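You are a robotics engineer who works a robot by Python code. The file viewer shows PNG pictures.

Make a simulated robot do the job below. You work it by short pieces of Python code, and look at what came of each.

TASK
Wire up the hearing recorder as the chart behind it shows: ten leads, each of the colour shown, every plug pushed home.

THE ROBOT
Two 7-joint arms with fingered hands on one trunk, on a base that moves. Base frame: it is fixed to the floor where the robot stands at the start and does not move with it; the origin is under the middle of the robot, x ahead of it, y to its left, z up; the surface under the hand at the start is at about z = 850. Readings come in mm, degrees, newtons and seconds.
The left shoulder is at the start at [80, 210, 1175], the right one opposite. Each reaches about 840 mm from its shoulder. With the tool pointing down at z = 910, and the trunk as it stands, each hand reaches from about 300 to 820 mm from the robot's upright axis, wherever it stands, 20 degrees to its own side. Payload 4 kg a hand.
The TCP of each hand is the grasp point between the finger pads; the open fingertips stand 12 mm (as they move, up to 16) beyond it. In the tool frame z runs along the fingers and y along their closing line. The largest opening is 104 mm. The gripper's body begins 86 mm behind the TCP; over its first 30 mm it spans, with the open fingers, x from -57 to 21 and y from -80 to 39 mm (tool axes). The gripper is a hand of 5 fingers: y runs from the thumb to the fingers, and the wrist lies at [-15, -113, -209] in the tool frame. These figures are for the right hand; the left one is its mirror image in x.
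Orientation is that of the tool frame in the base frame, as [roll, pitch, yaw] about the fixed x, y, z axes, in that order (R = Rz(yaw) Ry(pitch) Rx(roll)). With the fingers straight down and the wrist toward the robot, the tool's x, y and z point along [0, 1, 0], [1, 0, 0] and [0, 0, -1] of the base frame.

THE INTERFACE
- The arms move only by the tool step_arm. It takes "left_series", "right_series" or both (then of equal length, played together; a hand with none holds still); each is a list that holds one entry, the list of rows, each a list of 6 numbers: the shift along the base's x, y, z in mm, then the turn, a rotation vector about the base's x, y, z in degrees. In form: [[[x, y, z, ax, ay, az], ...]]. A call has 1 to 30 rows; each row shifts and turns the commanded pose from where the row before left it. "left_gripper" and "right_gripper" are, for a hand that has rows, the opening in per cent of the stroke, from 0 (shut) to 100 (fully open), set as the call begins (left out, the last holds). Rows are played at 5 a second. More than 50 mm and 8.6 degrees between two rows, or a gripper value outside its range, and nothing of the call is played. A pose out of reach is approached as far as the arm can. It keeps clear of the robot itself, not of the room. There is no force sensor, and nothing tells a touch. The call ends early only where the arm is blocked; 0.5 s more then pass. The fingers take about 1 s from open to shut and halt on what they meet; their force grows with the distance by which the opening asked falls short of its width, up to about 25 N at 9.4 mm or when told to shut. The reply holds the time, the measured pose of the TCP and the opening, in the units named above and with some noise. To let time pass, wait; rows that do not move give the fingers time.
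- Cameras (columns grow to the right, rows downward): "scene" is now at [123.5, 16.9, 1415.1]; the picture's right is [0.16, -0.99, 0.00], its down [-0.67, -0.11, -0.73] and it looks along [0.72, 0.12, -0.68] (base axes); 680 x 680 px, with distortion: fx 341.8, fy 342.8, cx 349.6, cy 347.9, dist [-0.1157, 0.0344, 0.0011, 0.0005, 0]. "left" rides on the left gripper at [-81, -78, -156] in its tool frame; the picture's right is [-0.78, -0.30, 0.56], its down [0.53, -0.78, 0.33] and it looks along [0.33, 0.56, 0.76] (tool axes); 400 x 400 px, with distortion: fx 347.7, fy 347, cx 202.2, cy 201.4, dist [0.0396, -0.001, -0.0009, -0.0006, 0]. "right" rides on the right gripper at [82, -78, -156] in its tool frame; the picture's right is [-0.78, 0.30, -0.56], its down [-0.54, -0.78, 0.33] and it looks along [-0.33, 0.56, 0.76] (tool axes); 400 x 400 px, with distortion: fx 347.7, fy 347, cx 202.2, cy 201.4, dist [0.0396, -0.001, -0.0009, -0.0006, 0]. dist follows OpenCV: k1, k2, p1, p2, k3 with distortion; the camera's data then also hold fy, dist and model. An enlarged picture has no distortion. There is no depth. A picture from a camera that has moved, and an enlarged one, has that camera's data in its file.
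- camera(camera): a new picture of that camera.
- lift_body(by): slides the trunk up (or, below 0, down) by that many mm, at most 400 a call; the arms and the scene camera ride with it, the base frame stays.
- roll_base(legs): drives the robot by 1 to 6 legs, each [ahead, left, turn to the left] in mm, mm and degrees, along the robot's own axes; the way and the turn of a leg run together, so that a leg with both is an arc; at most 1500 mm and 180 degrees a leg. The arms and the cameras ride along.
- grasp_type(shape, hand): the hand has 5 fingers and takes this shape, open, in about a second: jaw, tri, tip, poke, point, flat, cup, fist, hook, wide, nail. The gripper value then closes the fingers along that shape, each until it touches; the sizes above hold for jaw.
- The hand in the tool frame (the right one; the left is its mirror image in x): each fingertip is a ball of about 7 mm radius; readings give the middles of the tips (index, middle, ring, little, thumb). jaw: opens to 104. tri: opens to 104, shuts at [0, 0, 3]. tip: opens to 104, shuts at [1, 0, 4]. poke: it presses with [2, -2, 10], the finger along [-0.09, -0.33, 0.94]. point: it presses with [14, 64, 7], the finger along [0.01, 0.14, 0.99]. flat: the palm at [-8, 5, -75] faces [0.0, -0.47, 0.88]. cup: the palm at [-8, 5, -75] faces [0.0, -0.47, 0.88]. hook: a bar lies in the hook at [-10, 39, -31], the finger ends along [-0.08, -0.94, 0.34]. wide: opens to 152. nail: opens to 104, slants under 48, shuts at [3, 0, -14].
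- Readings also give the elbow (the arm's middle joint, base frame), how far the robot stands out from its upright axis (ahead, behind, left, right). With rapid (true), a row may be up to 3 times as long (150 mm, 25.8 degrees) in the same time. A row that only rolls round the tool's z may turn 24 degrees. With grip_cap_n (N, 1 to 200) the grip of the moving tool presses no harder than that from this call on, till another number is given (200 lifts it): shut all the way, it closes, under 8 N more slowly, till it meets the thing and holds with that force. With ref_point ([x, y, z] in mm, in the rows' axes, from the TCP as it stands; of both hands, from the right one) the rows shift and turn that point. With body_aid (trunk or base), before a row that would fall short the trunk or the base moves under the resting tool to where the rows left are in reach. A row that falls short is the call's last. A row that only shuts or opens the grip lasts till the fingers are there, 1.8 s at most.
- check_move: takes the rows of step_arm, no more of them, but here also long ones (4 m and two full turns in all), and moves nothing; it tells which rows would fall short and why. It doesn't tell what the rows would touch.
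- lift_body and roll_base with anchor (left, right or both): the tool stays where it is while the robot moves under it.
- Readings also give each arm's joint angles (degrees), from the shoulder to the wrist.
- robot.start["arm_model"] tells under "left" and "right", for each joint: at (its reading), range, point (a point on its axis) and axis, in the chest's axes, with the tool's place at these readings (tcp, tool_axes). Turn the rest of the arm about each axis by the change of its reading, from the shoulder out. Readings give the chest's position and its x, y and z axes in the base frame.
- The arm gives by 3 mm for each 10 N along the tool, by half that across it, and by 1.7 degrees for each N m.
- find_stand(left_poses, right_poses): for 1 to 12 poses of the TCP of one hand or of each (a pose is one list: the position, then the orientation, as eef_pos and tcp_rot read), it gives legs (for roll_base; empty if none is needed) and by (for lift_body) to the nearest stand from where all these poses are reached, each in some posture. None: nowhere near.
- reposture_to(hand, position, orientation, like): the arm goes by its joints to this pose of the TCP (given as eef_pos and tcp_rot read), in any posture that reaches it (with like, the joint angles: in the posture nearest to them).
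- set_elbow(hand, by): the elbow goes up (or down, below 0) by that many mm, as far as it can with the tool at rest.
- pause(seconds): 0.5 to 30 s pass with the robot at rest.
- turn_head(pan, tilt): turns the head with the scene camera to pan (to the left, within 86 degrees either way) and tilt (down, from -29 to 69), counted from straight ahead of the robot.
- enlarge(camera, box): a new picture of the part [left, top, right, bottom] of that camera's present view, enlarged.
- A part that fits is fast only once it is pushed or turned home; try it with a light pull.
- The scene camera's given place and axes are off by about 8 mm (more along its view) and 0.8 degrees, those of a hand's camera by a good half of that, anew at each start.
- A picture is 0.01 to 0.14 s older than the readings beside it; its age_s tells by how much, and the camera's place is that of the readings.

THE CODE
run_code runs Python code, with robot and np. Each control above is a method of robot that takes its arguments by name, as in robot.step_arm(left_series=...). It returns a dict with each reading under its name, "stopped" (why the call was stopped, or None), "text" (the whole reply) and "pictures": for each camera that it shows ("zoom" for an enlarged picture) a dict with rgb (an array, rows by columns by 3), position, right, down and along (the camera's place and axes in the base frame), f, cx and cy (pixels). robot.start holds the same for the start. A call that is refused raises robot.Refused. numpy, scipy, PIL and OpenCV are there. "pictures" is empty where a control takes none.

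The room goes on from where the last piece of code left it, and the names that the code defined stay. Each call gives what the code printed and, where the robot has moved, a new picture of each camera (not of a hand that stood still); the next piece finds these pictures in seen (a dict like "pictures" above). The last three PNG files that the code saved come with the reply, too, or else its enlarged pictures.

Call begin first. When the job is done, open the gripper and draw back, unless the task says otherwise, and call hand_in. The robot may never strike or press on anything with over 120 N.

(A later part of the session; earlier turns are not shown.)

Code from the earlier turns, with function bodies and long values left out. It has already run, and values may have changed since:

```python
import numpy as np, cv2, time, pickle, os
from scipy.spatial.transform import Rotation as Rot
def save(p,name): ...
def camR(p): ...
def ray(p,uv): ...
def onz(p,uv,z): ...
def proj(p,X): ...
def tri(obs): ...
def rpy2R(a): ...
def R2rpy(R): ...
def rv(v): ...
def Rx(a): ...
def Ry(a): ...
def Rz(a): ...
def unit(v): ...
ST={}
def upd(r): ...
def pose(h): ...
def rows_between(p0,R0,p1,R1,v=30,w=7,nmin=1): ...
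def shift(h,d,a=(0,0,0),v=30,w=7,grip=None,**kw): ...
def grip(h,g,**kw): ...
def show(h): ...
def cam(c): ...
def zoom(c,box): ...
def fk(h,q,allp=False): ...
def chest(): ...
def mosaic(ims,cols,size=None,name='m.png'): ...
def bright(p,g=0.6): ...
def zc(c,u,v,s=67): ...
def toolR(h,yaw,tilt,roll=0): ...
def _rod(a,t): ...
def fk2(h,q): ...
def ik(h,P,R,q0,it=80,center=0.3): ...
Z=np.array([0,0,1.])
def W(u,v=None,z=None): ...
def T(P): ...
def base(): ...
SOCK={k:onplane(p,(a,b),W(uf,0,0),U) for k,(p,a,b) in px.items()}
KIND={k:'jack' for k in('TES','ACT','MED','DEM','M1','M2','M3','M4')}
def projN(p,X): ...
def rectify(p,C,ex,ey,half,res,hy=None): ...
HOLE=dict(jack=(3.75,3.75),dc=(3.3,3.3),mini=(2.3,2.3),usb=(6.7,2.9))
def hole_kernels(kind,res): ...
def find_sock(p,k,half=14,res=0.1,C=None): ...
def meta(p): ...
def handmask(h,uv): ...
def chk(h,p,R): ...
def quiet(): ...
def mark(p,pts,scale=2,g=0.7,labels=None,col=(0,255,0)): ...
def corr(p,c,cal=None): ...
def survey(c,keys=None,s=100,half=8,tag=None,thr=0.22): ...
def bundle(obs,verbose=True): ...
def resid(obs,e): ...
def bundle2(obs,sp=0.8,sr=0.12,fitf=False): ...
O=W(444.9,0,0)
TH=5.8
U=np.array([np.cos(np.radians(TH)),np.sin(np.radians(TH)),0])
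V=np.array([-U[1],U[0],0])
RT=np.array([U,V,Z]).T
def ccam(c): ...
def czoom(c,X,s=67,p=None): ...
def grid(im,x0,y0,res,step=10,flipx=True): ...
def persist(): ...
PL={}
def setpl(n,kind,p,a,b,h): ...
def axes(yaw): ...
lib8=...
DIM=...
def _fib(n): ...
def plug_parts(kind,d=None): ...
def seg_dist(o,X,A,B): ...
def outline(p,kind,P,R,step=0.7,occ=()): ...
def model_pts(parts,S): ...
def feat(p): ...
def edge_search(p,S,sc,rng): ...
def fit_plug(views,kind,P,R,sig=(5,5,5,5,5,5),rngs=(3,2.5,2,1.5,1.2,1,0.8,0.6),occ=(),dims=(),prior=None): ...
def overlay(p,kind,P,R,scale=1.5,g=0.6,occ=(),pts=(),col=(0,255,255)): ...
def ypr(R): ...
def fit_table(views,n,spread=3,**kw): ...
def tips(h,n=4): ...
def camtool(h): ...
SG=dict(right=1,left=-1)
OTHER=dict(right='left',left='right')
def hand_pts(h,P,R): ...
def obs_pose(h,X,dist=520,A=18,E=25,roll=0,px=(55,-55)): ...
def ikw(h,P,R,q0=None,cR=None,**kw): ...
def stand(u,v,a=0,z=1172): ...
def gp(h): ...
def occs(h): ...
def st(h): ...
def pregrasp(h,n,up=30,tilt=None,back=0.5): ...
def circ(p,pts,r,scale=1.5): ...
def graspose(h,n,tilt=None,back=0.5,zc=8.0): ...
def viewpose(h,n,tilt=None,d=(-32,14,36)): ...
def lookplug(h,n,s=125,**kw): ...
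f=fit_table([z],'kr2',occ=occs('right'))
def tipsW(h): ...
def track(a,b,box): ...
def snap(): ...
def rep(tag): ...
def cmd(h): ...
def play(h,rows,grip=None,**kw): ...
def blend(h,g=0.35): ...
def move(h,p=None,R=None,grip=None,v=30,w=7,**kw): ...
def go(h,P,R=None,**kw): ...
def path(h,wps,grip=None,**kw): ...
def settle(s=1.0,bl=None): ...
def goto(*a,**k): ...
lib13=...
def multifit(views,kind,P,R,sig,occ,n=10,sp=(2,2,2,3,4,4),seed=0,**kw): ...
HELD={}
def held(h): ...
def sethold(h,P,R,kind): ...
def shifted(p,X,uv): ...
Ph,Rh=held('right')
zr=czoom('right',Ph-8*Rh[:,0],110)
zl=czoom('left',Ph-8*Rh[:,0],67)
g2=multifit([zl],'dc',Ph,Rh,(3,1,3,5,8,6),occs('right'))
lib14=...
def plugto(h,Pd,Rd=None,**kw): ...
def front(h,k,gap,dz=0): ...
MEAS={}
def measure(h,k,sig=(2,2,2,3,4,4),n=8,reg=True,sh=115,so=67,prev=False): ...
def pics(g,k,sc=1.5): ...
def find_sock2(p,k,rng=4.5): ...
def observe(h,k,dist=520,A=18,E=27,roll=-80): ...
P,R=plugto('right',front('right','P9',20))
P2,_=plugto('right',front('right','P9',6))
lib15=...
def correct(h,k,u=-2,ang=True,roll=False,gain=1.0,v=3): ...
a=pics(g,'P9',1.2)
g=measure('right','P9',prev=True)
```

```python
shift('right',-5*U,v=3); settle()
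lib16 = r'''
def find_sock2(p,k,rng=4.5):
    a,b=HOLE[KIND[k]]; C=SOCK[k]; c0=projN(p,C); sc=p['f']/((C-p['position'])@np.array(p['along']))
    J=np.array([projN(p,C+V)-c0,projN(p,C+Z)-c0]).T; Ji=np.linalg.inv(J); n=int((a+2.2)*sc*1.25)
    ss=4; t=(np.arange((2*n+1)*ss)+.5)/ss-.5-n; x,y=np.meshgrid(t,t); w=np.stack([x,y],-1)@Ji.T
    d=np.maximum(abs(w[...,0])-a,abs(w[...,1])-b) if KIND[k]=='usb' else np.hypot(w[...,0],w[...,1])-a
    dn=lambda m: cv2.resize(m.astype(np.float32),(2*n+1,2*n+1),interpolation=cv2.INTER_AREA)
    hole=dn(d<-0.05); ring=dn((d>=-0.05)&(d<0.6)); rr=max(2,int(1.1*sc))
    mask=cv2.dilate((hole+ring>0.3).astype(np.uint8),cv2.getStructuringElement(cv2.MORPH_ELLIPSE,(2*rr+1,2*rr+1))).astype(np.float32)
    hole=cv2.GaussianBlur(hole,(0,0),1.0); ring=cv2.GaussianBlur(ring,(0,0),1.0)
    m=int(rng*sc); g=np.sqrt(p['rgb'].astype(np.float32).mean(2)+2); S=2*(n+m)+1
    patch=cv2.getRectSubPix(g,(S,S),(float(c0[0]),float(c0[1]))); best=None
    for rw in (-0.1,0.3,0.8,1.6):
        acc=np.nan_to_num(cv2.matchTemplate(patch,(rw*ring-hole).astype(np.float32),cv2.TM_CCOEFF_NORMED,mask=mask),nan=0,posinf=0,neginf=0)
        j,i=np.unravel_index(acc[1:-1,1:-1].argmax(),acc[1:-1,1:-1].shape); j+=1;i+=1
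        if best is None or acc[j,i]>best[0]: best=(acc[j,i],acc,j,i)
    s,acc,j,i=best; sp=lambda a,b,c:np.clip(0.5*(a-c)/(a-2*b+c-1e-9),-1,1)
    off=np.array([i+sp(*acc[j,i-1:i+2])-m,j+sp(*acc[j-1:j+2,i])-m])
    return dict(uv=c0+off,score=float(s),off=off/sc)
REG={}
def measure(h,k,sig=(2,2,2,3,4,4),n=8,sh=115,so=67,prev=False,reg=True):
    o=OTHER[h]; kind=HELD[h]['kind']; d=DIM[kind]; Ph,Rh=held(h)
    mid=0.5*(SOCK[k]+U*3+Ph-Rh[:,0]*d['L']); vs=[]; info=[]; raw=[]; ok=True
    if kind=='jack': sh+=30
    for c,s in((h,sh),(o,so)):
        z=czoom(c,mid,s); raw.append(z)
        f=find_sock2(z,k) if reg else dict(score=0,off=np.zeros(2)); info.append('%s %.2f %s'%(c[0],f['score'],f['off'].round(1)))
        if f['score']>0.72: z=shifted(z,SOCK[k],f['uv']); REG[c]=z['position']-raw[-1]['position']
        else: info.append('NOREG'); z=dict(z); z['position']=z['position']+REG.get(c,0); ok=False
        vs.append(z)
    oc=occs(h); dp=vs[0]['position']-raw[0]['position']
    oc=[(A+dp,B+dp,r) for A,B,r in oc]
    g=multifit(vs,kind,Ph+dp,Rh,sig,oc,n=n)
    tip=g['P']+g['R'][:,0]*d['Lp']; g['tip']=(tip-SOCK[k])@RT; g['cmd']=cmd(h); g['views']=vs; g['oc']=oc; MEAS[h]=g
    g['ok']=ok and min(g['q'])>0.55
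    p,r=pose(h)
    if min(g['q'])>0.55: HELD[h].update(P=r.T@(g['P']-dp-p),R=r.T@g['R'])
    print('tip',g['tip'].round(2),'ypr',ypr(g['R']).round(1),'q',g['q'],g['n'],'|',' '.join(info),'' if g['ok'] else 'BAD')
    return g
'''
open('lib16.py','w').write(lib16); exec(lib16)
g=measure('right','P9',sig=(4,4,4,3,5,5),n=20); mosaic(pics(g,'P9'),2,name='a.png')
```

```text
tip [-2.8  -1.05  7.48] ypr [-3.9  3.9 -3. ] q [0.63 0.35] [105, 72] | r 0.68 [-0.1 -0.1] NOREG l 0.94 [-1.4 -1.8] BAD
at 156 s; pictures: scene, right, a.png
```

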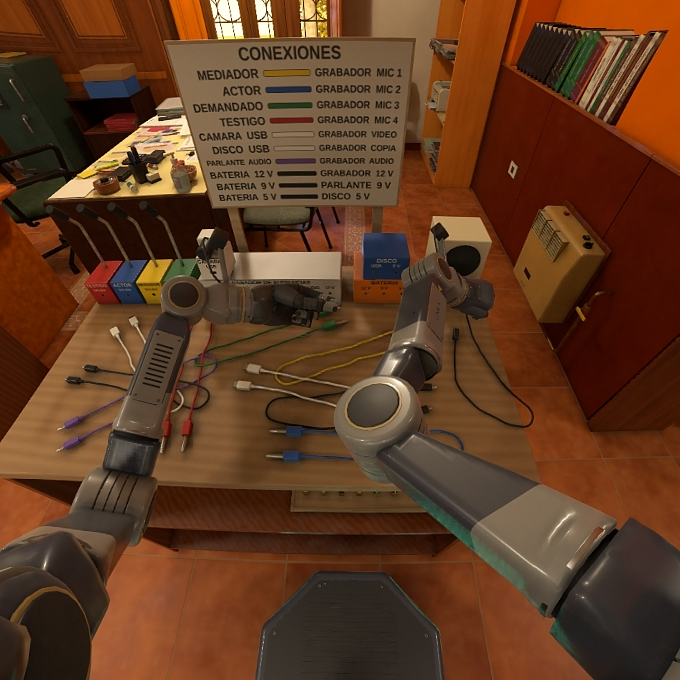

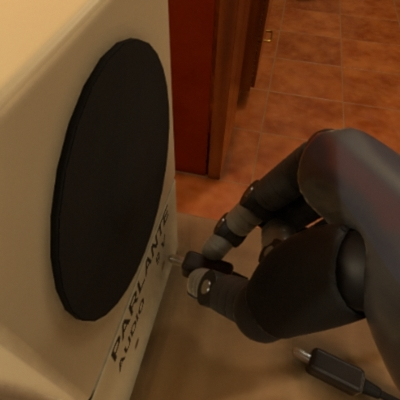

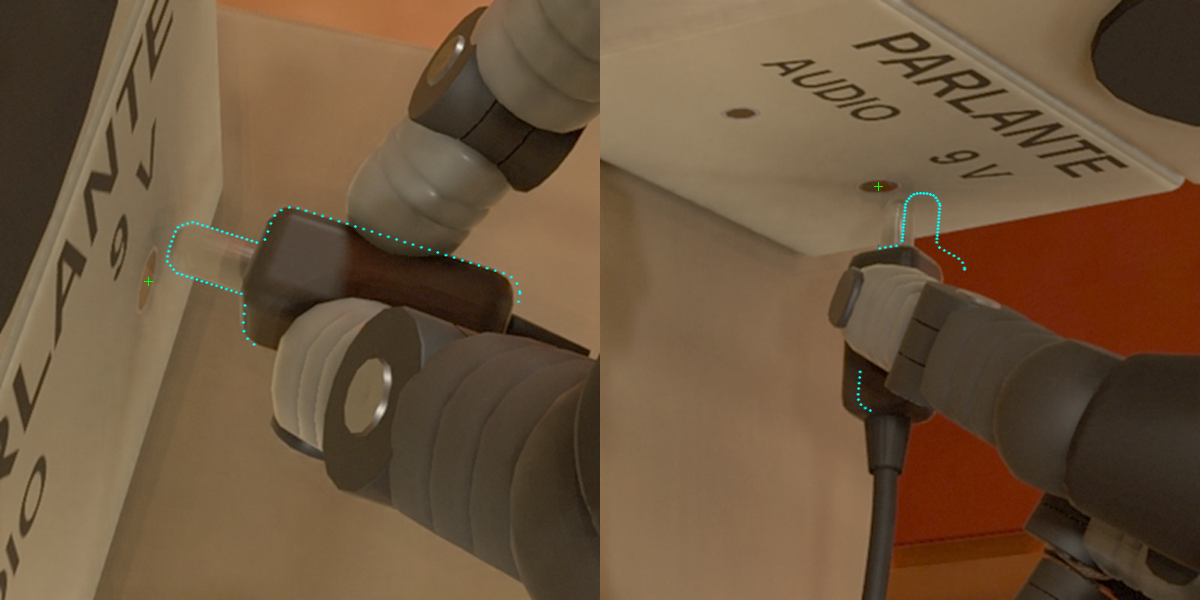

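```python
lib17 = r'''
def gradmaps(p,sig):
    key='_g%.2f'%sig
    if key not in p:
        x=np.sqrt(cv2.GaussianBlur(p['rgb'].astype(np.float32),(0,0),0.9)+4); lum=x.mean(2,keepdims=True); x=np.concatenate([lum*3**.5,2*(x-lum)],2)
        gx=cv2.Sobel(x,-1,1,0)/8; gy=cv2.Sobel(x,-1,0,1)/8; ms=[]
        for t in np.arange(8)*np.pi/8:
            g=np.sqrt(((gx*np.cos(t)+gy*np.sin(t))**2).sum(2)); g2=np.sqrt(((-gx*np.sin(t)+gy*np.cos(t))**2).sum(2))
            g=np.clip((g-g2-0.03)/0.22,0,1)**0.7
            if sig>0: g=cv2.GaussianBlur(g,(0,0),sig)*np.sqrt(1+(sig/1.5)**2)
            ms.append(np.clip(g,0,1))
        p[key]=np.array(ms)
    return p[key]
def search(views,kind,P,R,sig,occ,N=2500,seed=0,top=4):
    rng=np.random.default_rng(seed); sig=np.array(sig,float); cm=np.array([-DIM[kind]['L']/2,0,0]); C=P+R@cm; parts=plug_parts(kind); data=[]
    for p in views:
        S,sc=outline(p,kind,P,R,step=1.0,occ=[(A,B,r-1.5) for A,B,r in occ])
        if len(S)>3: data.append((p,model_pts(parts,S)-cm,(np.round(np.arctan2(S[:,7],S[:,6])/(np.pi/8)).astype(int))%8,sc))
    def ev(x,blur):
        Rs=R@Rot.from_rotvec(x[:,3:],degrees=True).as_matrix(); Cs=C+x[:,:3]@R.T; tot=0
        for p,M,b,sc in data:
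            G=gradmaps(p,round(blur*sc,1)); uv=np.round(projN(p,Cs[:,None]+np.einsum('nij,mj->nmi',Rs,M))).astype(int); uv=np.clip(uv,0,G.shape[1]-1)
            tot=tot+G[b[None],uv[...,1],uv[...,0]].mean(1)
        return tot/len(data)-0.004*((x/sig)**2).sum(1)
    x=rng.normal(size=(N*2,6))*sig*1.1
    for blur,s in((0.7,0.4),(0.5,0.25),(0.35,0.15),(0.2,0.09),(0.12,0.05),(0.12,0)):
        e=ev(x,blur); o=np.argsort(-e); el=x[o[:max(30,N//25)]]
        if s>0: x=np.r_[el,el[rng.integers(len(el),size=N)]+rng.normal(size=(N,6))*np.minimum(sig,[3,3,3,6,6,6])*s]
    out=[]
    for a in el:
        if all(np.abs((a-b)/[1,1,1,6,3,3]).max()>1 for b in out): out.append(a)
        if len(out)>=top: break
    return [(C+R@a[:3]-R@rv(a[3:])@cm,R@rv(a[3:])) for a in out]
def multifit(views,kind,P,R,sig,occ,n=2,**kw):
    best=None; sig=np.array(sig,float)
    for seed in range(3):
        for P1,R1 in search(views,kind,P,R,sig,occ,seed=seed,top=3):
            try: f=fit_plug(views,kind,P1,R1,sig=sig,occ=occ,prior=(P,R),rngs=(1.2,1,0.8,0.6,0.6))
            except Exception as e: continue
            f['sc']=float(np.mean(f['q']))-0.004*np.sum((f['x'][:6]/sig)**2)
            if best is None or f['sc']>best['sc']: best=f
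        if best is not None and min(best['q'])>0.68: break
    return best
'''
open('lib17.py','w').write(lib17); exec(lib17)
lib16=lib16.replace(">0.72",">0.6"); open('lib16.py','w').write(lib16); exec(lib16)
t=time.time()
g=measure('right','P9',sig=(3,3,3,3,5,5)); mosaic(pics(g,'P9'),2,name='a.png'); print(time.time()-t); st('right'); print(ST['right_fingertips'])
```

```text
tip [-2.05 -3.86  2.01] ypr [-4.4  2.  -2.4] q [0.86 0.49] [82, 69] | r 0.68 [-0.1 -0.1] l 0.94 [-1.4 -1.8] BAD
10.860479831695557
right tcp [ -26.8 -412.9   36.1] w 5.9 q [ -35.   70.   79.   50. -112.  -52.  108.] elb [-436. -192.  215.]
[[1.3, 8.3, 4.4], [-8.4, -2.0, -59.1], [-25.7, -4.2, -66.3], [-36.6, -4.8, -69.5], [1.8, -12.3, 3.1]]
at 156 s; pictures: a.png
```

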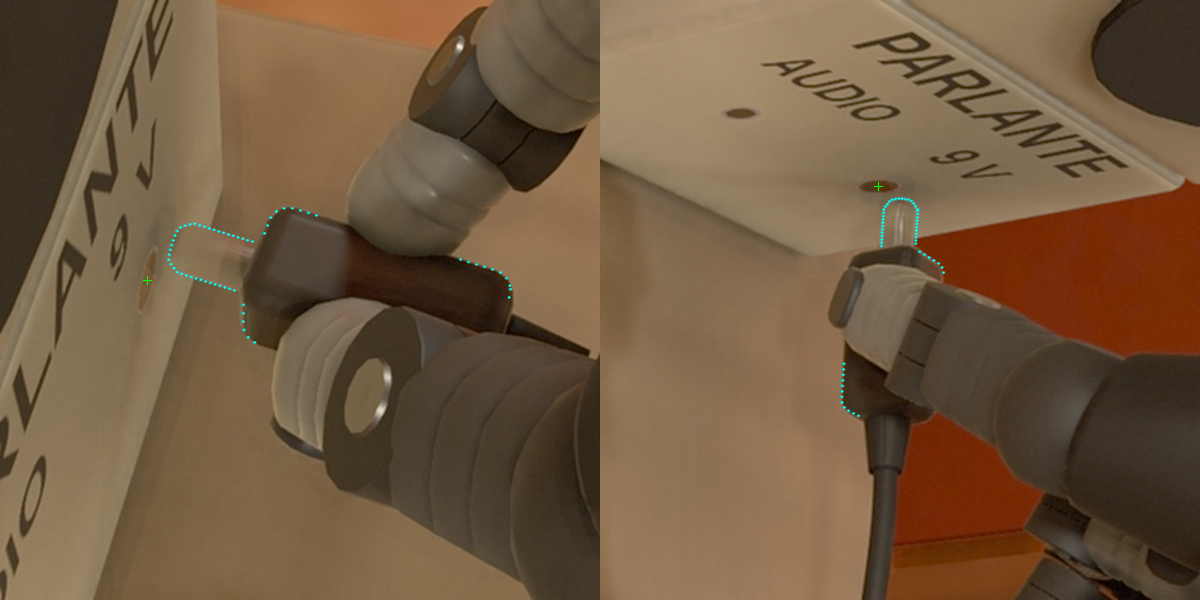

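```python
lib8=lib8.replace("((abs(r)<0.25)*a[4]).sum()","((abs(r)<0.3)*np.minimum(1,2.5*a[4])).sum()"); open('lib8.py','w').write(lib8)
_D={k:dict(v) for k,v in DIM.items()}; exec(lib8); DIM.update(_D)
p,r=pose('right'); dp=REG['right']; HELD['right'].update(P=r.T@(g['P']-dp-p),R=r.T@g['R'])
correct('right','P9',-3); settle()
g=measure('right','P9'); mosaic(pics(g,'P9'),2,name='a.png')
```

```text
tip [-3.17 -0.39 -0.99] ypr [-0.3 -0.7 -2.1] q [0.95 0.55] [81, 81] | r 0.92 [0.  0.8] l 0.97 [-1.6 -1.9] BAD
at 158 s; pictures: scene, right, a.png
```

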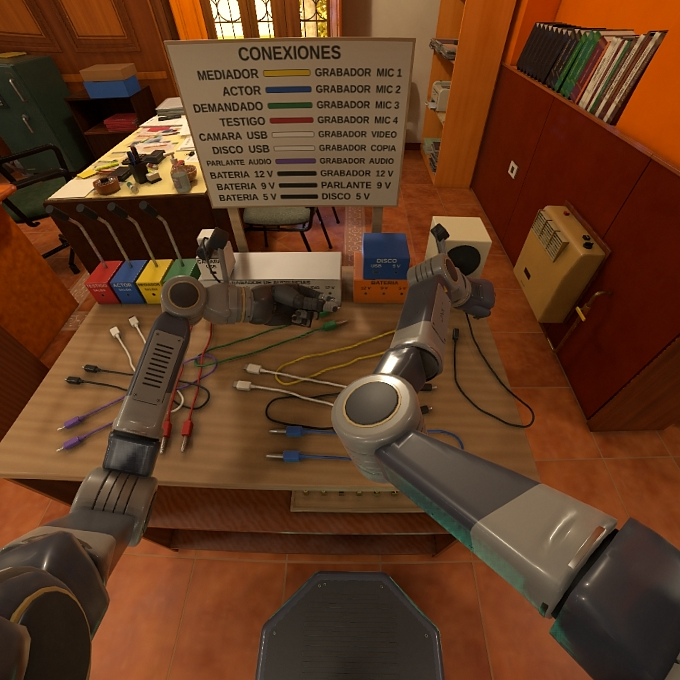

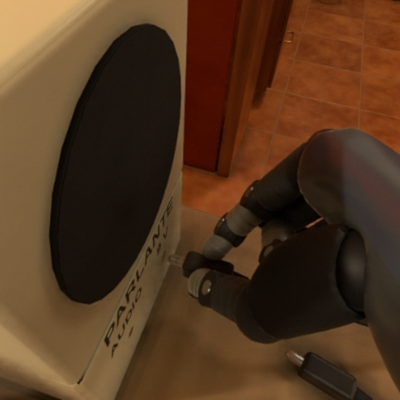

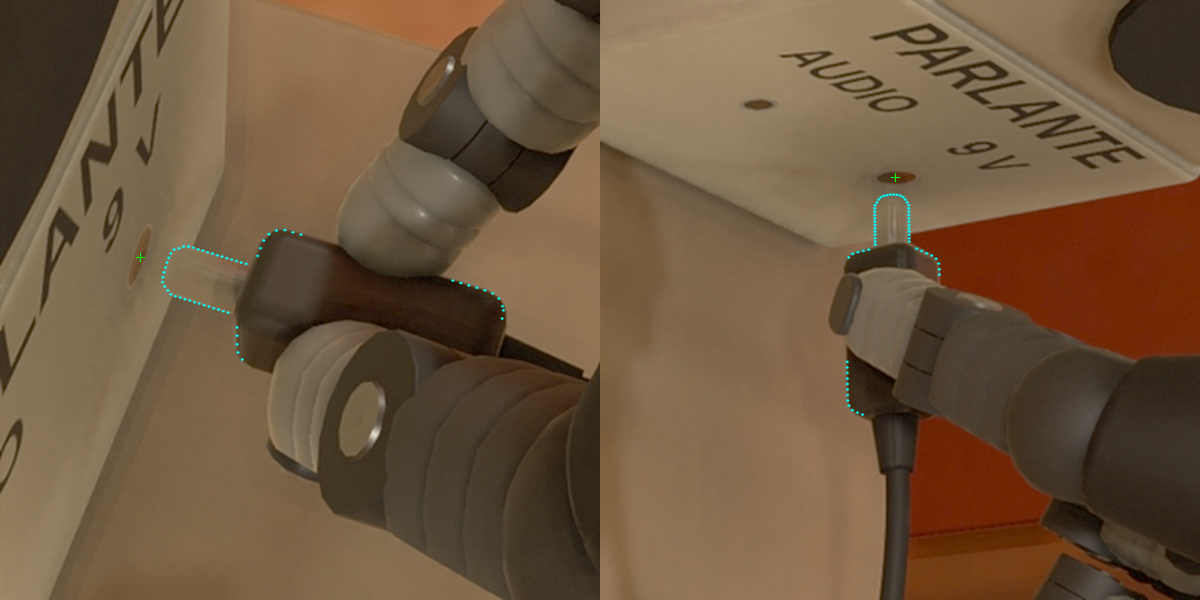

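```python
lib16=lib16.replace("min(g['q'])>0.55","min(g['q'])>0.42"); open('lib16.py','w').write(lib16); _R=dict(REG); exec(lib16); REG.update(_R)
correct('right','P9',-1.5,ang=False); settle(0.6)
out=[]
for d in (4.5,4,3):
    shift('right',d*U,v=1.5); settle(0.8)
    out.append(bright(czoom('left',SOCK['P9']-12*U,67))); print(T(pose('right')[0])-T(cmd('right')[0]),ST['right_fingertips'][0],ST['right_fingertips'][4],ST['right_gripper_width'])
out.append(bright(czoom('right',SOCK['P9']-12*U,115)))
mosaic(out,4,name='a.png')
```

```text
[-0.14 -0.01  1.24] [1.3, 8.3, 4.4] [0.1, -11.8, 2.7] 6.0
[-3.25 -1.1   2.04] [1.3, 8.3, 4.4] [-1.4, -12.4, 1.9] 5.9
[-3.93 -3.05  1.14] [1.3, 8.3, 4.4] [-2.1, -11.9, 1.2] 5.9
at 164 s; pictures: scene, right, a.png
```

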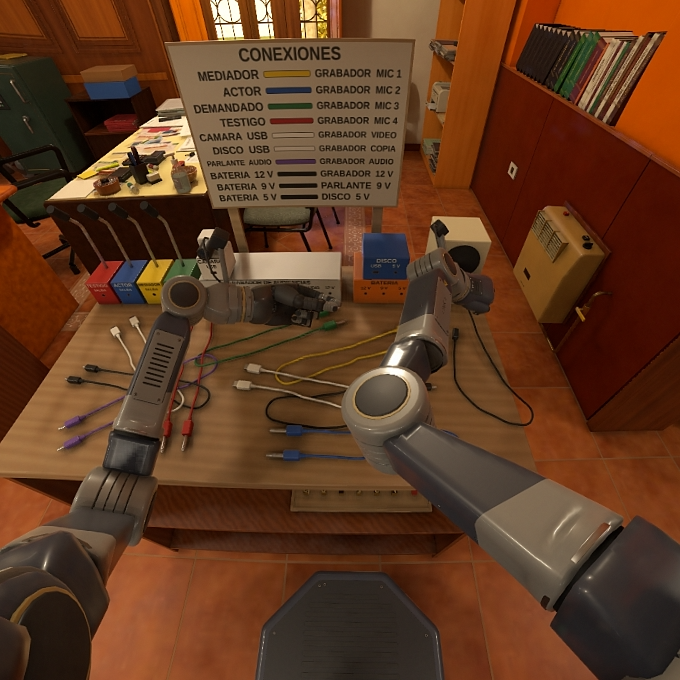

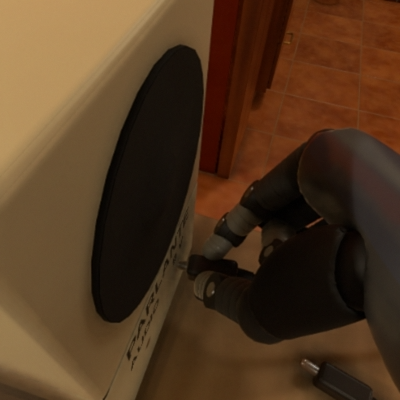

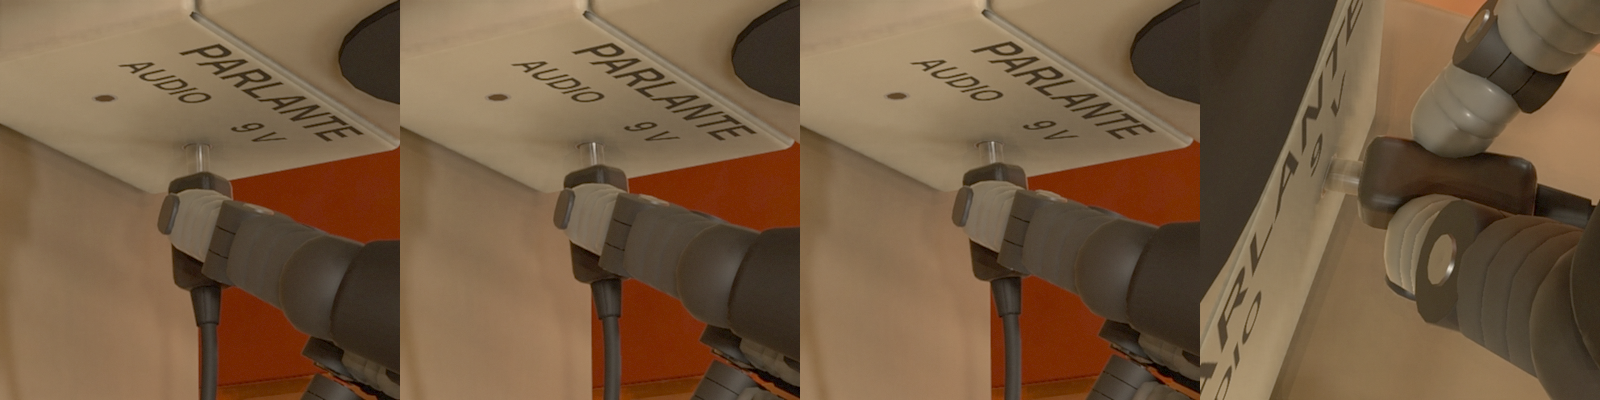

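```python
g=measure('right','P9',reg=False,sig=(3,3,3,3,5,6)); pl=cam('left')
zz=zoom('left',[280,40,400,200])
mosaic(pics(g,'P9')+[cv2.resize(bright(zz),(600,600))],3,name='a.png'); st('right'); print(T(ccam('right')['position']))
```

```text
tip [ 4.46 -2.5  -2.6 ] ypr [ 7.6 -1.5 -2. ] q [0.69 0.68] [84, 93] | r 0.00 [0. 0.] NOREG l 0.00 [0. 0.] NOREG BAD
right tcp [ -18.7 -414.2   37.3] w 5.9 q [ -33.   71.   79.   48. -110.  -51.  102.] elb [-431. -199.  219.]
[ -26.74 -322.21  207.14]
at 164 s; pictures: a.png
```

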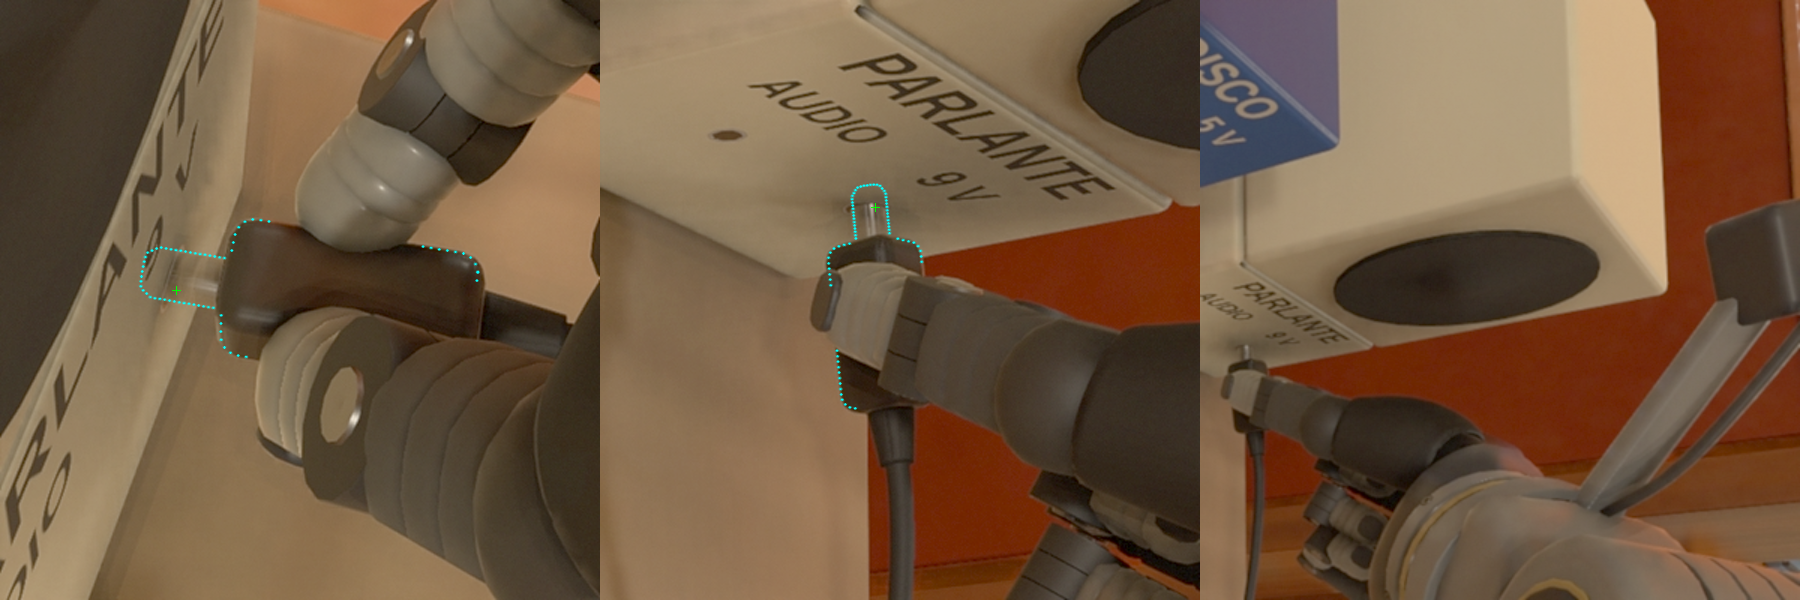

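```python
def about(h,X,dR,d=(0,0,0),v=1.5,w=2):
    P,R=cmd(h); return go(h,X+dR@(P-X)+RT@np.array(d,float),dR@R,v=v,w=w)
def pstate(h): 
    t=ST[h+'_fingertips']; print('lag',(T(pose(h)[0])-T(cmd(h)[0])).round(1),'drot',(RT.T@Rot.from_matrix(pose(h)[1]@cmd(h)[1].T).as_rotvec(degrees=True)).round(1),'idx',t[0],'th',t[4],'w',ST[h+'_gripper_width'])
pstate('right')
about('right',SOCK['P9']+4*U,Rz(-6),(0,1,0)); settle(0.8); pstate('right')
g=measure('right','P9',reg=False,sig=(3,3,3,3,5,6)); a=pics(g,'P9',1.2)
shift('right',2*U,v=1); settle(0.8); pstate('right')
g=measure('right','P9',reg=False,sig=(3,3,3,3,5,6)); mosaic(a+pics(g,'P9',1.2),4,name='a.png')
```

```text
lag [-3.9 -3.   1.1] drot [-0.1  0.1 -0.4] idx [1.3, 8.3, 4.4] th [-2.1, -11.9, 1.2] w 5.9
lag [-2.6 -1.8  2.8] drot [-0.  -0.1 -0.1] idx [1.3, 8.3, 4.4] th [-1.4, -11.9, 1.4] w 5.9
tip [ 5.47  0.   -1.26] ypr [ 0.6 -2.8 -2.4] q [0.69 0.38] [83, 85] | r 0.00 [0. 0.] NOREG l 0.00 [0. 0.] NOREG BAD
lag [-4.1 -1.8  2.9] drot [-0.  -0.1 -0.1] idx [1.3, 8.3, 4.4] th [-1.4, -11.9, 1.4] w 5.9
tip [ 6.78 -1.22 -1.55] ypr [ 0.9 -3.  -2.1] q [0.58 0.41] [82, 87] | r 0.00 [0. 0.] NOREG l 0.00 [0. 0.] NOREG BAD
at 168 s; pictures: scene, right, a.png
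```

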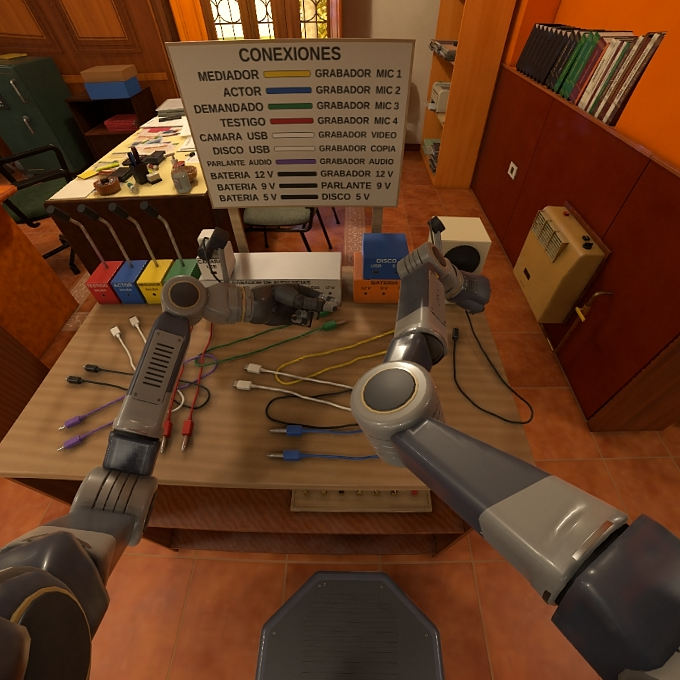

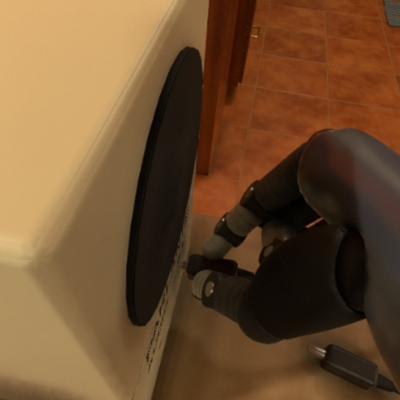

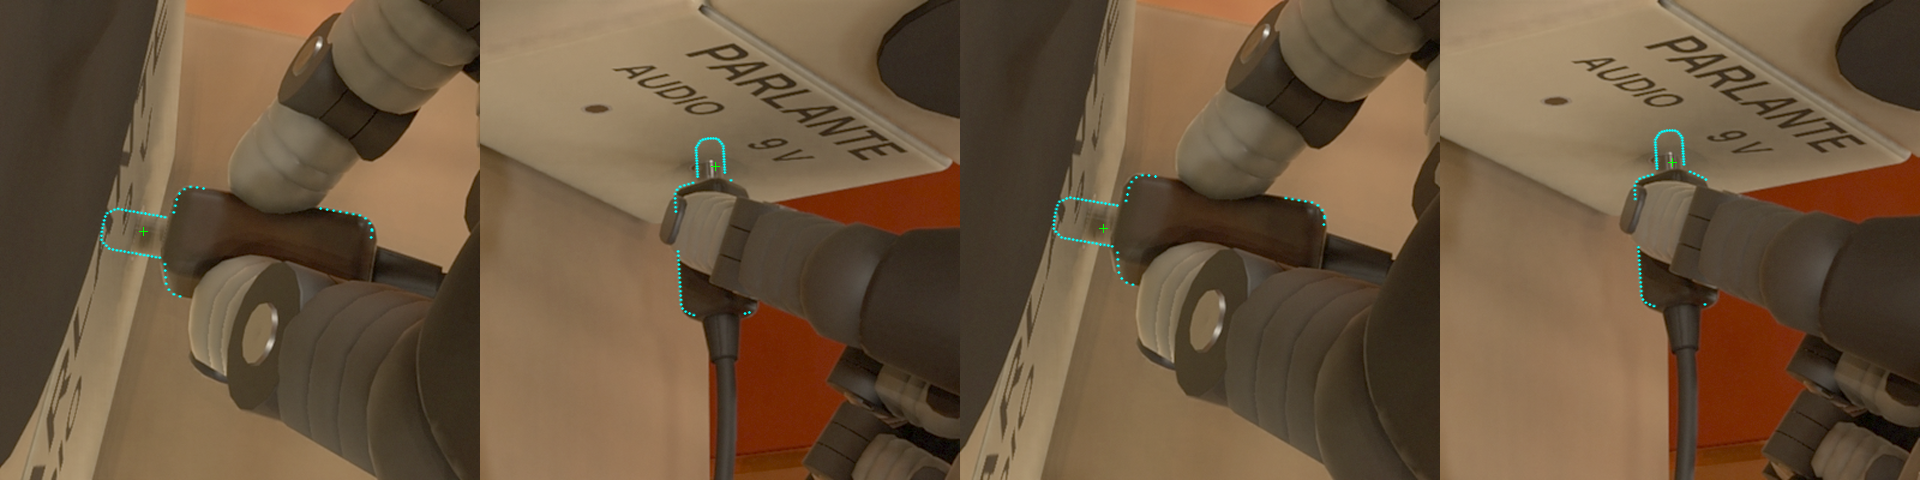

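```python
out=[]
for d in ([2,0.3,-1.2],[2,0.3,-0.3]):
    shift('right',RT@d,v=1); settle(0.8); pstate('right')
    out+=[bright(czoom('right',SOCK['P9']-6*U,70)),bright(czoom('left',SOCK['P9']-12*U,67))]
mosaic(out,4,480,name='a.png')
```

```text
lag [-4.3 -2.2  2.3] drot [ 0.1 -0.2  0. ] idx [1.3, 8.3, 4.4] th [0.0, -12.1, 2.4] w 5.9
lag [-5.9 -2.3  2.6] drot [-0.1 -0.1 -0.2] idx [1.2, 9.3, 4.2] th [0.0, -12.1, 2.4] w 5.8
at 171 s; pictures: scene, right, a.png
```

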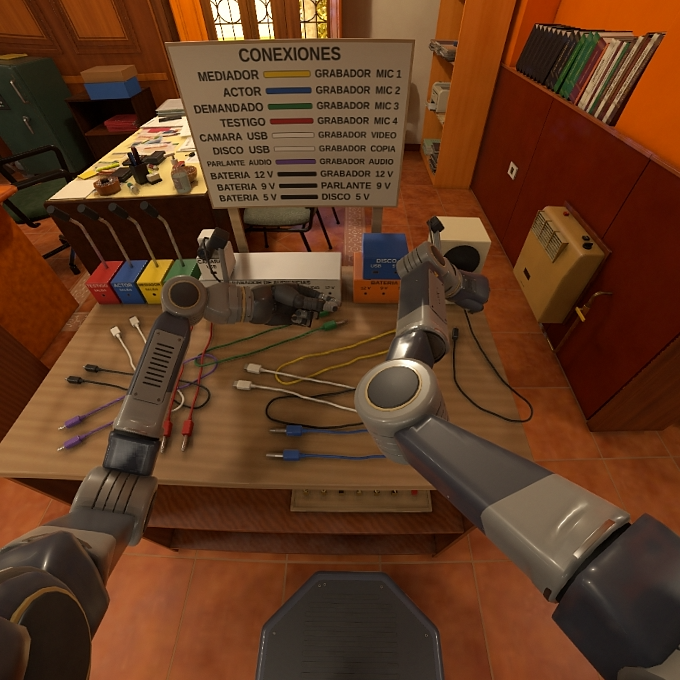

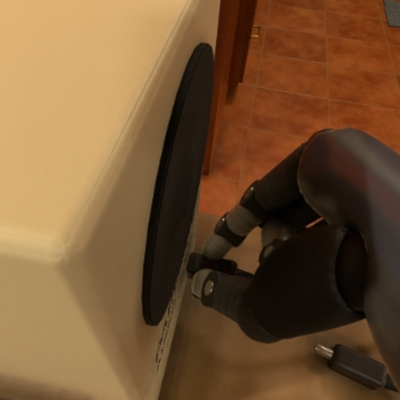

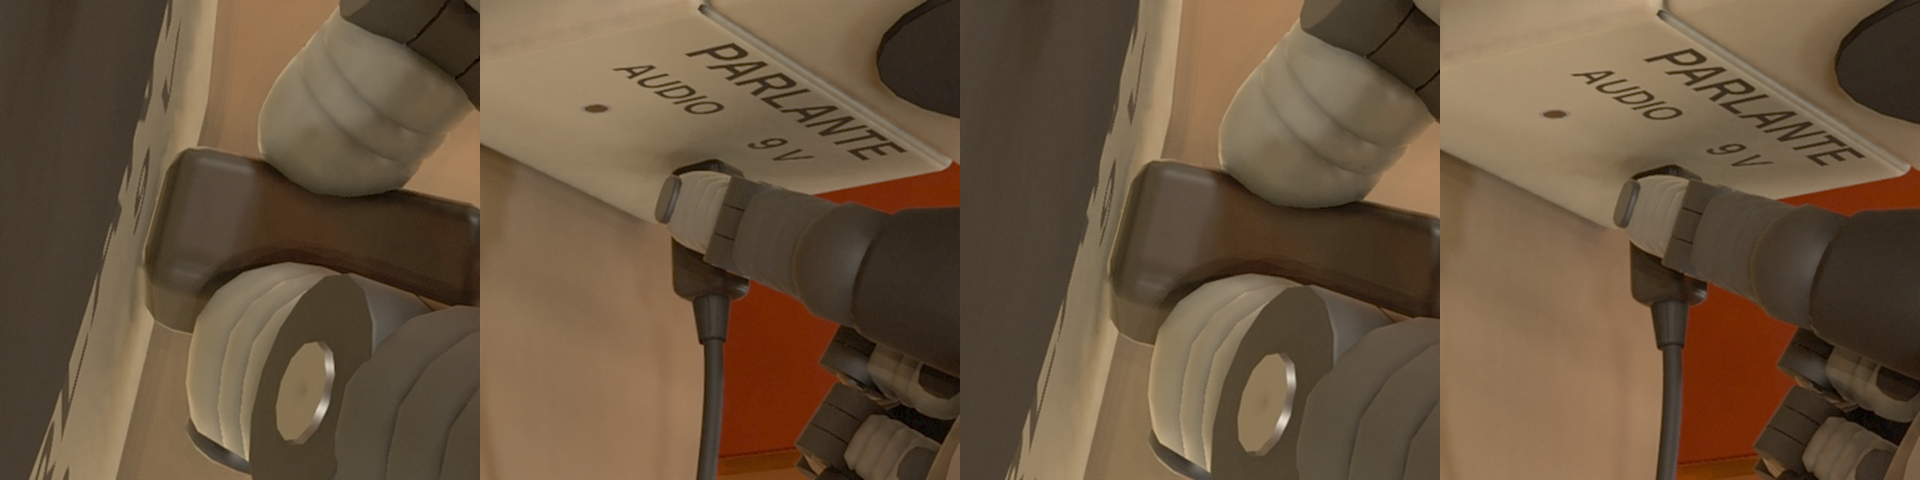

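```python
lib18 = r'''
def release(h,g=24,up=45):
    lag=pose(h)[0]-cmd(h)[0]; shift(h,lag*0.85,v=3); grip(h,g); settle(0.5)
    P,R=cmd(h); path(h,[(P+Z*16-U*6,R,6,4),(P+Z*up-U*22,R,15,4)]); settle(0.8,h); HELD.pop(h,None)
def seated(c,k,s=90,sig=(1.5,.3,.3,2,2,2)):
    """fit a plug that sits in socket k; the picture is registered by the plug's own place on the axis"""
    kind=KIND[k]; z=czoom(c,SOCK[k]-10*U,s); return z
'''
open('lib18.py','w').write(lib18); exec(lib18)
release('right'); st('right')
zr=czoom('right',SOCK['P9']-10*U+15*V,90); zl=czoom('left',SOCK['P9']-10*U+15*V,67)
vs=[]
for z in (zr,zl):
    f=find_sock2(z,'PA'); print(f['score'],f['off']); vs.append(shifted(z,SOCK['PA'],f['uv']))
g=multifit(vs,'dc',SOCK['P9'],RT,(2,1,1,4,3,3),[]); print((g['P']-SOCK['P9'])@RT,ypr(g['R']),g['q'])
mosaic([overlay(z,'dc',g['P'],g['R']) for z in vs],2,name='a.png')
```

```text
right tcp [ -35.9 -408.7   80.9] w 27.8 q [ -37.   75.   78.   53. -112.  -58.  103.] elb [-435. -179.  235.]
0.839066207408905 [-1.59 -0.43]
0.9910531640052795 [-2.55 -2.25]
[-0.46  0.37  0.15] [-1.41 -0.57 -1.15] [0.66 0.47]
at 176 s; pictures: scene, right, a.png
```

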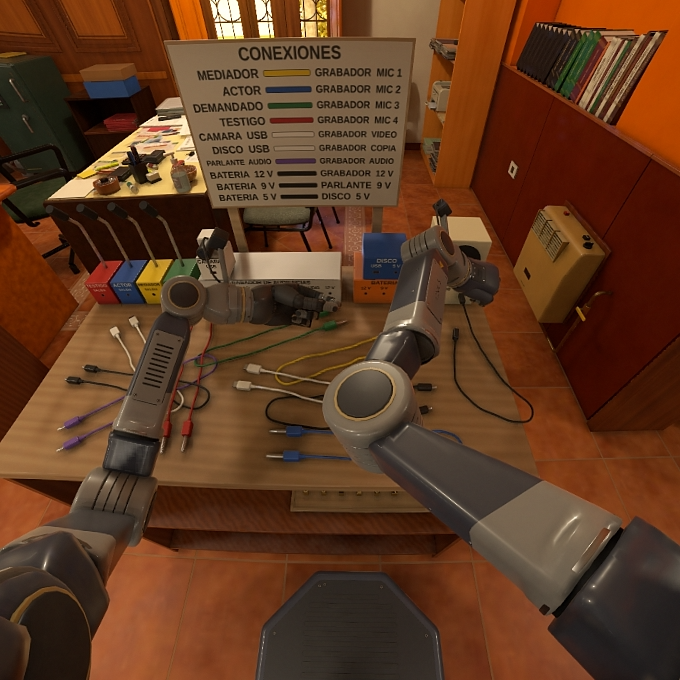

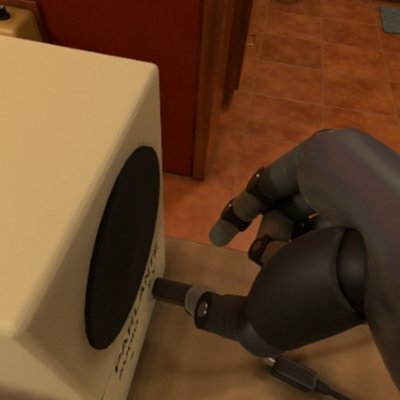

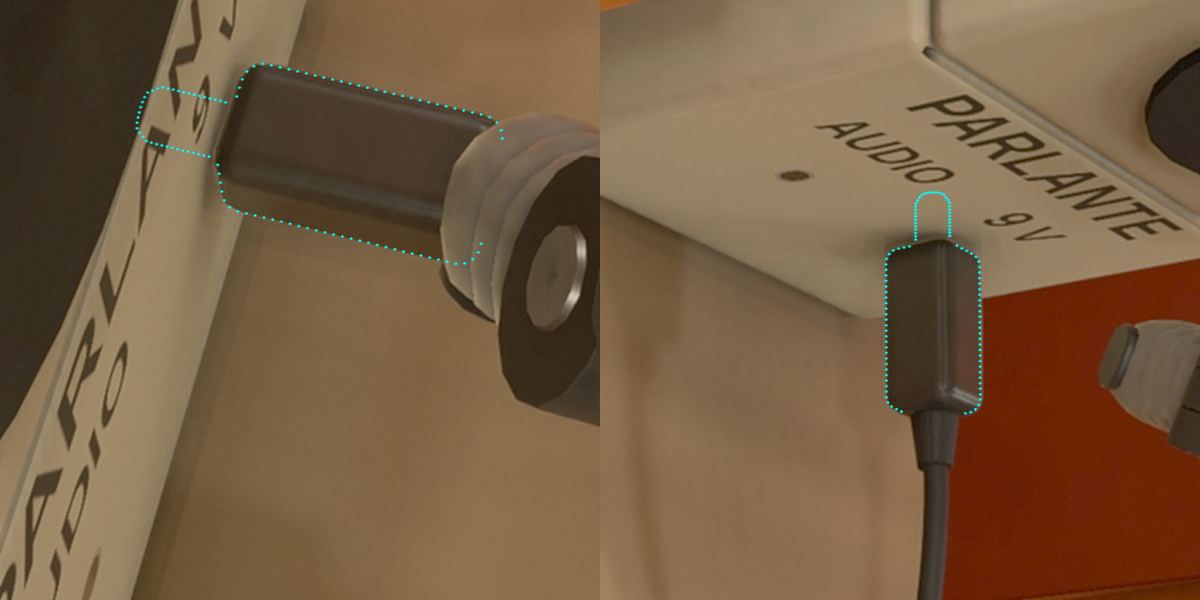

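```python
lib8=lib8.replace("        N=p['rgb'].shape[0]; ok&=","        ok&=(X-O)@U<-0.4\n        N=p['rgb'].shape[0]; ok&="); open('lib8.py','w').write(lib8)
_D={k:dict(v) for k,v in DIM.items()}; exec(lib8); DIM.update(_D)
lib19 = r'''
TILT=40
DONE={}
def graspose(h,n,tilt=None,back=0.5,zc=6.2):
    pl=PL[n]; R=toolR(h,pl['yaw'],TILT if tilt is None else tilt,-2*SG[h]); G=pl['P']-Rz(pl['yaw'])[:,0]*back; G[2]=O[2]+zc
    return G-R@gp(h),R
def setplug(n,u,v,yaw): PL[n].update(P=W(u,v,DIM[PL[n]['kind']]['H']/2),yaw=yaw+TH)
def lookplug(h,n,s=140,sig=(5,5,0.3,1,1,10),occ=True,dz=0):
    pl=PL[n]; kind=pl['kind']; d=DIM[kind]; R=Rz(pl['yaw']); C=pl['P'].copy(); C[2]=O[2]+d['H']/2+dz
    z=czoom(h,C+R[:,0]*d['Lp']*0.35,s); oc=occs(h) if (occ and h!='scene') else []
    f=multifit([z],kind,C+R[:,0]*d['L']/2,R,sig,oc); f['C']=f['P']-f['R'][:,0]*d['L']/2; f['view']=z
    print(n,'C',T(f['C']).round(1),'ypr',ypr(f['R']).round(1),'q',f['q'],f['n'],'moved',((f['C']-C)@RT).round(1))
    f['ok']=f['q'][0]>0.7
    if f['ok']: pl['P']=f['C']; pl['yaw']=ypr(f['R'])[0]+TH; pl['fit']=f
    f['im']=overlay(z,kind,f['P'],f['R'],occ=oc,scale=1.2 if h!='scene' else 480/680)
    return f
def pick(h,n,g0=None,lift=25,**kw):
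    kind=PL[n]['kind']; P,R=graspose(h,n,**kw); g0=g0 or DIM[kind]['W']+12
    path(h,[(P+Z*22,R,15,5),(P+Z*4,R,6,4),(P,R,2,4)],grip=g0); settle(0.6)
    z0=T(pose(h)[0])[2]-T(P)[2]
    grip(h,0); settle(0.6); f=PL[n]['fit']
    zr=czoom(h,f['P']-6*f['R'][:,0],115+30*(kind=='jack')); g=multifit([zr],kind,f['P'],f['R'],(2,2.5,0.5,3,2,5),occs(h))
    sethold(h,g['P'],g['R'],kind); HELD[h]['name']=n
    shift(h,Z*lift,v=7); settle(0.6); Ph,Rh=held(h)
    zr=czoom(h,Ph-6*Rh[:,0],115+30*(kind=='jack')); g=multifit([zr],kind,Ph,Rh,(2,2,1,3,4,4),occs(h))
    if g['q'][0]>0.6: sethold(h,g['P'],g['R'],kind); HELD[h]['name']=n
    print('picked: z lag %.1f'%z0,'w',ST[h+'_gripper_width'],'ypr',ypr(g['R']).round(1),'q',g['q'],'tips in plug',((tipsW(h)[[0,4]]-g['P'])@g['R']).round(1).tolist())
    return overlay(zr,kind,g['P'],g['R'],1.2,occ=occs(h))
def face_track(ref,z,k):
    """register z on the face texture seen in the registered picture ref"""
    C=SOCK[k]; sc=z['f']/((C-z['position'])@np.array(z['along'])); N=z['rgb'].shape[0]
    x,y=np.meshgrid(np.arange(N),np.arange(N)); d=np.stack([(x-z['cx'])/z['f'],(y-z['cy'])/z['f'],np.ones_like(x,float)],-1)@camR(z).T
    t=((C-z['position'])@U)/(d@U); X=z['position']+d*t[...,None]; L=(X-C)@RT
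    uv=projN(ref,X).astype(np.float32); g=lambda im: np.sqrt(cv2.GaussianBlur(im.astype(np.float32).mean(2),(0,0),0.8)+2)
    tm=cv2.remap(g(ref['rgb']),uv[...,0],uv[...,1],cv2.INTER_LINEAR); m=int(4*sc)
    mask=(t>0)&(abs(L[...,1])<22)&(L[...,2]>11)&(L[...,2]<36)&(uv.min(2)>1)&(uv.max(2)<ref['rgb'].shape[0]-2)
    mask[:m+1]=0;mask[-m-1:]=0;mask[:,:m+1]=0;mask[:,-m-1:]=0
    ys,xs=np.nonzero(mask); y0,y1,x0,x1=ys.min(),ys.max()+1,xs.min(),xs.max()+1
    acc=np.nan_to_num(cv2.matchTemplate(g(z['rgb'])[y0-m:y1+m,x0-m:x1+m],tm[y0:y1,x0:x1],cv2.TM_CCOEFF_NORMED,mask=mask[y0:y1,x0:x1].astype(np.float32)))
    j,i=np.unravel_index(acc[1:-1,1:-1].argmax(),acc[1:-1,1:-1].shape); j+=1;i+=1; sp=lambda a,b,c:np.clip(0.5*(a-c)/(a-2*b+c-1e-9),-1,1)
    off=np.array([i+sp(*acc[j,i-1:i+2])-m,j+sp(*acc[j-1:j+2,i])-m])
    return shifted(z,C,projN(z,C)+off),float(acc[j,i])
SREF={}
def measure_in(h,k):
    o=OTHER[h]; kind=HELD[h]['kind']; d=DIM[kind]; Ph,Rh=held(h); oc=occs(h)
    zh=czoom(h,Ph-Rh[:,0]*8,115+20*(kind=='jack')); zs=czoom(o,SOCK[k]+U*(T(Ph)[0]/2-9)+Z*6,67)
    A=multifit([zh],kind,Ph,Rh,(2,2,1.2,3,3,6),oc)
    zs,s=face_track(SREF[k],zs,k)
    gap=max(0,-T(A['P']+REG.get(h,0))[0]); Pb=SOCK[k]-A['R'][:,0]*gap; dp=Pb-A['P']; oc2=[(a+dp,b+dp,r) for a,b,r in oc]
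    B=multifit([zs],kind,Pb,A['R'],(2.5,0.6,1.0,1.5,3,1.5),oc2)
    cm=np.array([-8.,0,0]); dp=B['P']+B['R']@cm-A['P']-A['R']@cm; z2=dict(zh); z2['position']=zh['position']+dp; oc2=[(a+dp,b+dp,r) for a,b,r in oc]
    g=fit_plug([z2,zs],kind,B['P'],B['R'],sig=(2,1,1,3,4,4),occ=oc2,rngs=(1.2,1,.8,.6))
    g['gap']=-T(g['P'])[0]; g['off']=((g['P']+g['R'][:,0]*g['gap']-SOCK[k])@RT)[1:]; g['views']=[z2,zs]; g['oc']=oc2; g['tip']=(g['P']+g['R'][:,0]*d['Lp']-SOCK[k])@RT
    g['lag']=(pose(h)[0]-cmd(h)[0])@RT; g['ok']=s>0.7 and min(g['q'])>0.35; MEAS[h]=g
    p,r=pose(h)
    if A['q'][0]>0.5: HELD[h].update(P=r.T@(g['P']-dp-p),R=r.T@g['R'])
    print(' gap %.2f'%g['gap'],'off',g['off'].round(1),'ypr',ypr(g['R']).round(1),'q',g['q'],'trk %.2f'%s,'lag',g['lag'].round(1),'thx',ST[h+'_fingertips'][4][0],'' if g['ok'] else 'BAD')
    return g
def align(h,k,it=4,tol=0.55,u=-3):
    for i in range(it):
        g=measure(h,k,sig=(2.5,2.5,2.5,3,4,4))
        if not g['ok']: return False
        SREF[k]=g['views'][1]; y,p,r=ypr(g['R']); usb=g['kind']=='usb'
        big=max(abs(y),abs(p),abs(r)*usb)>1.6
        if not big and np.hypot(*g['tip'][1:])<tol+0.6 and g['tip'][0]>u-2: return True
        correct(h,k,u,ang=big,roll=usb); settle(0.8)
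    return False
def push(h,k,step,straighten=True,gain=0.8):
    g=MEAS[h]; y,p,r=ypr(g['R']); Rt=RT@Rx(r); a=Rot.from_matrix(Rt@g['R'].T).as_rotvec(degrees=True)*gain*straighten
    n=np.linalg.norm(a); a*=min(1,5/max(n,1e-6)); about(h,SOCK[k]+2*U,rv(a),(step,0,0)); settle(0.7)
    return measure_in(h,k)
def seat(h,k,maxlag=7.5,n=14):
    g=MEAS[h]; Lp=DIM[g['kind']]['Lp']; last=99; ims=[]
    for i in range(n):
        if g['gap']<0.9 and last-g['gap']<0.3 and last<2.0: print('home'); return True
        if not g['ok'] or g['lag'][0]<-maxlag-(1.5 if g['gap']<1.2 else 0): print('halt'); return False
        last=g['gap']; g=push(h,k,float(np.clip(g['gap']*0.6+1.5,2,6 if g['gap']<Lp-6 else 3.5)))
    return False
def enter(h,k,depth=3):
    correct(h,k,-1.0,ang=False); shift(h,U*(1+depth),v=1.5); settle(0.7); return measure_in(h,k)
'''
open('lib19.py','w').write(lib19); exec(lib19)
DONE['P9']='kr2'
ps=ccam('scene'); pr=ccam('right')
a=onz(pr,(294,373),O[2]+6); b=onz(pr,(316,385),O[2]+6); d=(a-b)@RT; print(T(a),np.degrees(np.arctan2(d[1],d[0])))
setplug('kr1',*T(a)[:2],np.degrees(np.arctan2(d[1],d[0])))
P,R=viewpose('right','kr1'); path('right',[(P+Z*40,R),(P,R,15,5)]); settle(0.8,'right'); st('right')
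f=lookplug('right','kr1'); save(f['im'],'a.png')
```

```text
[-100.19 -383.16    6.  ] -15.645802089071937
right tcp [-131.3 -360.1   46.2] w 27.8 q [ -58.   65.   82.   72. -112.  -61.  121.] elb [-531. -127.  187.]
kr1 C [-101.8 -381.7    6.1] ypr [-13.9  -0.1   0.1] q [0.87] [135] moved [-1.6  1.5 -0. ]
at 178 s; pictures: scene, right, a.png
```

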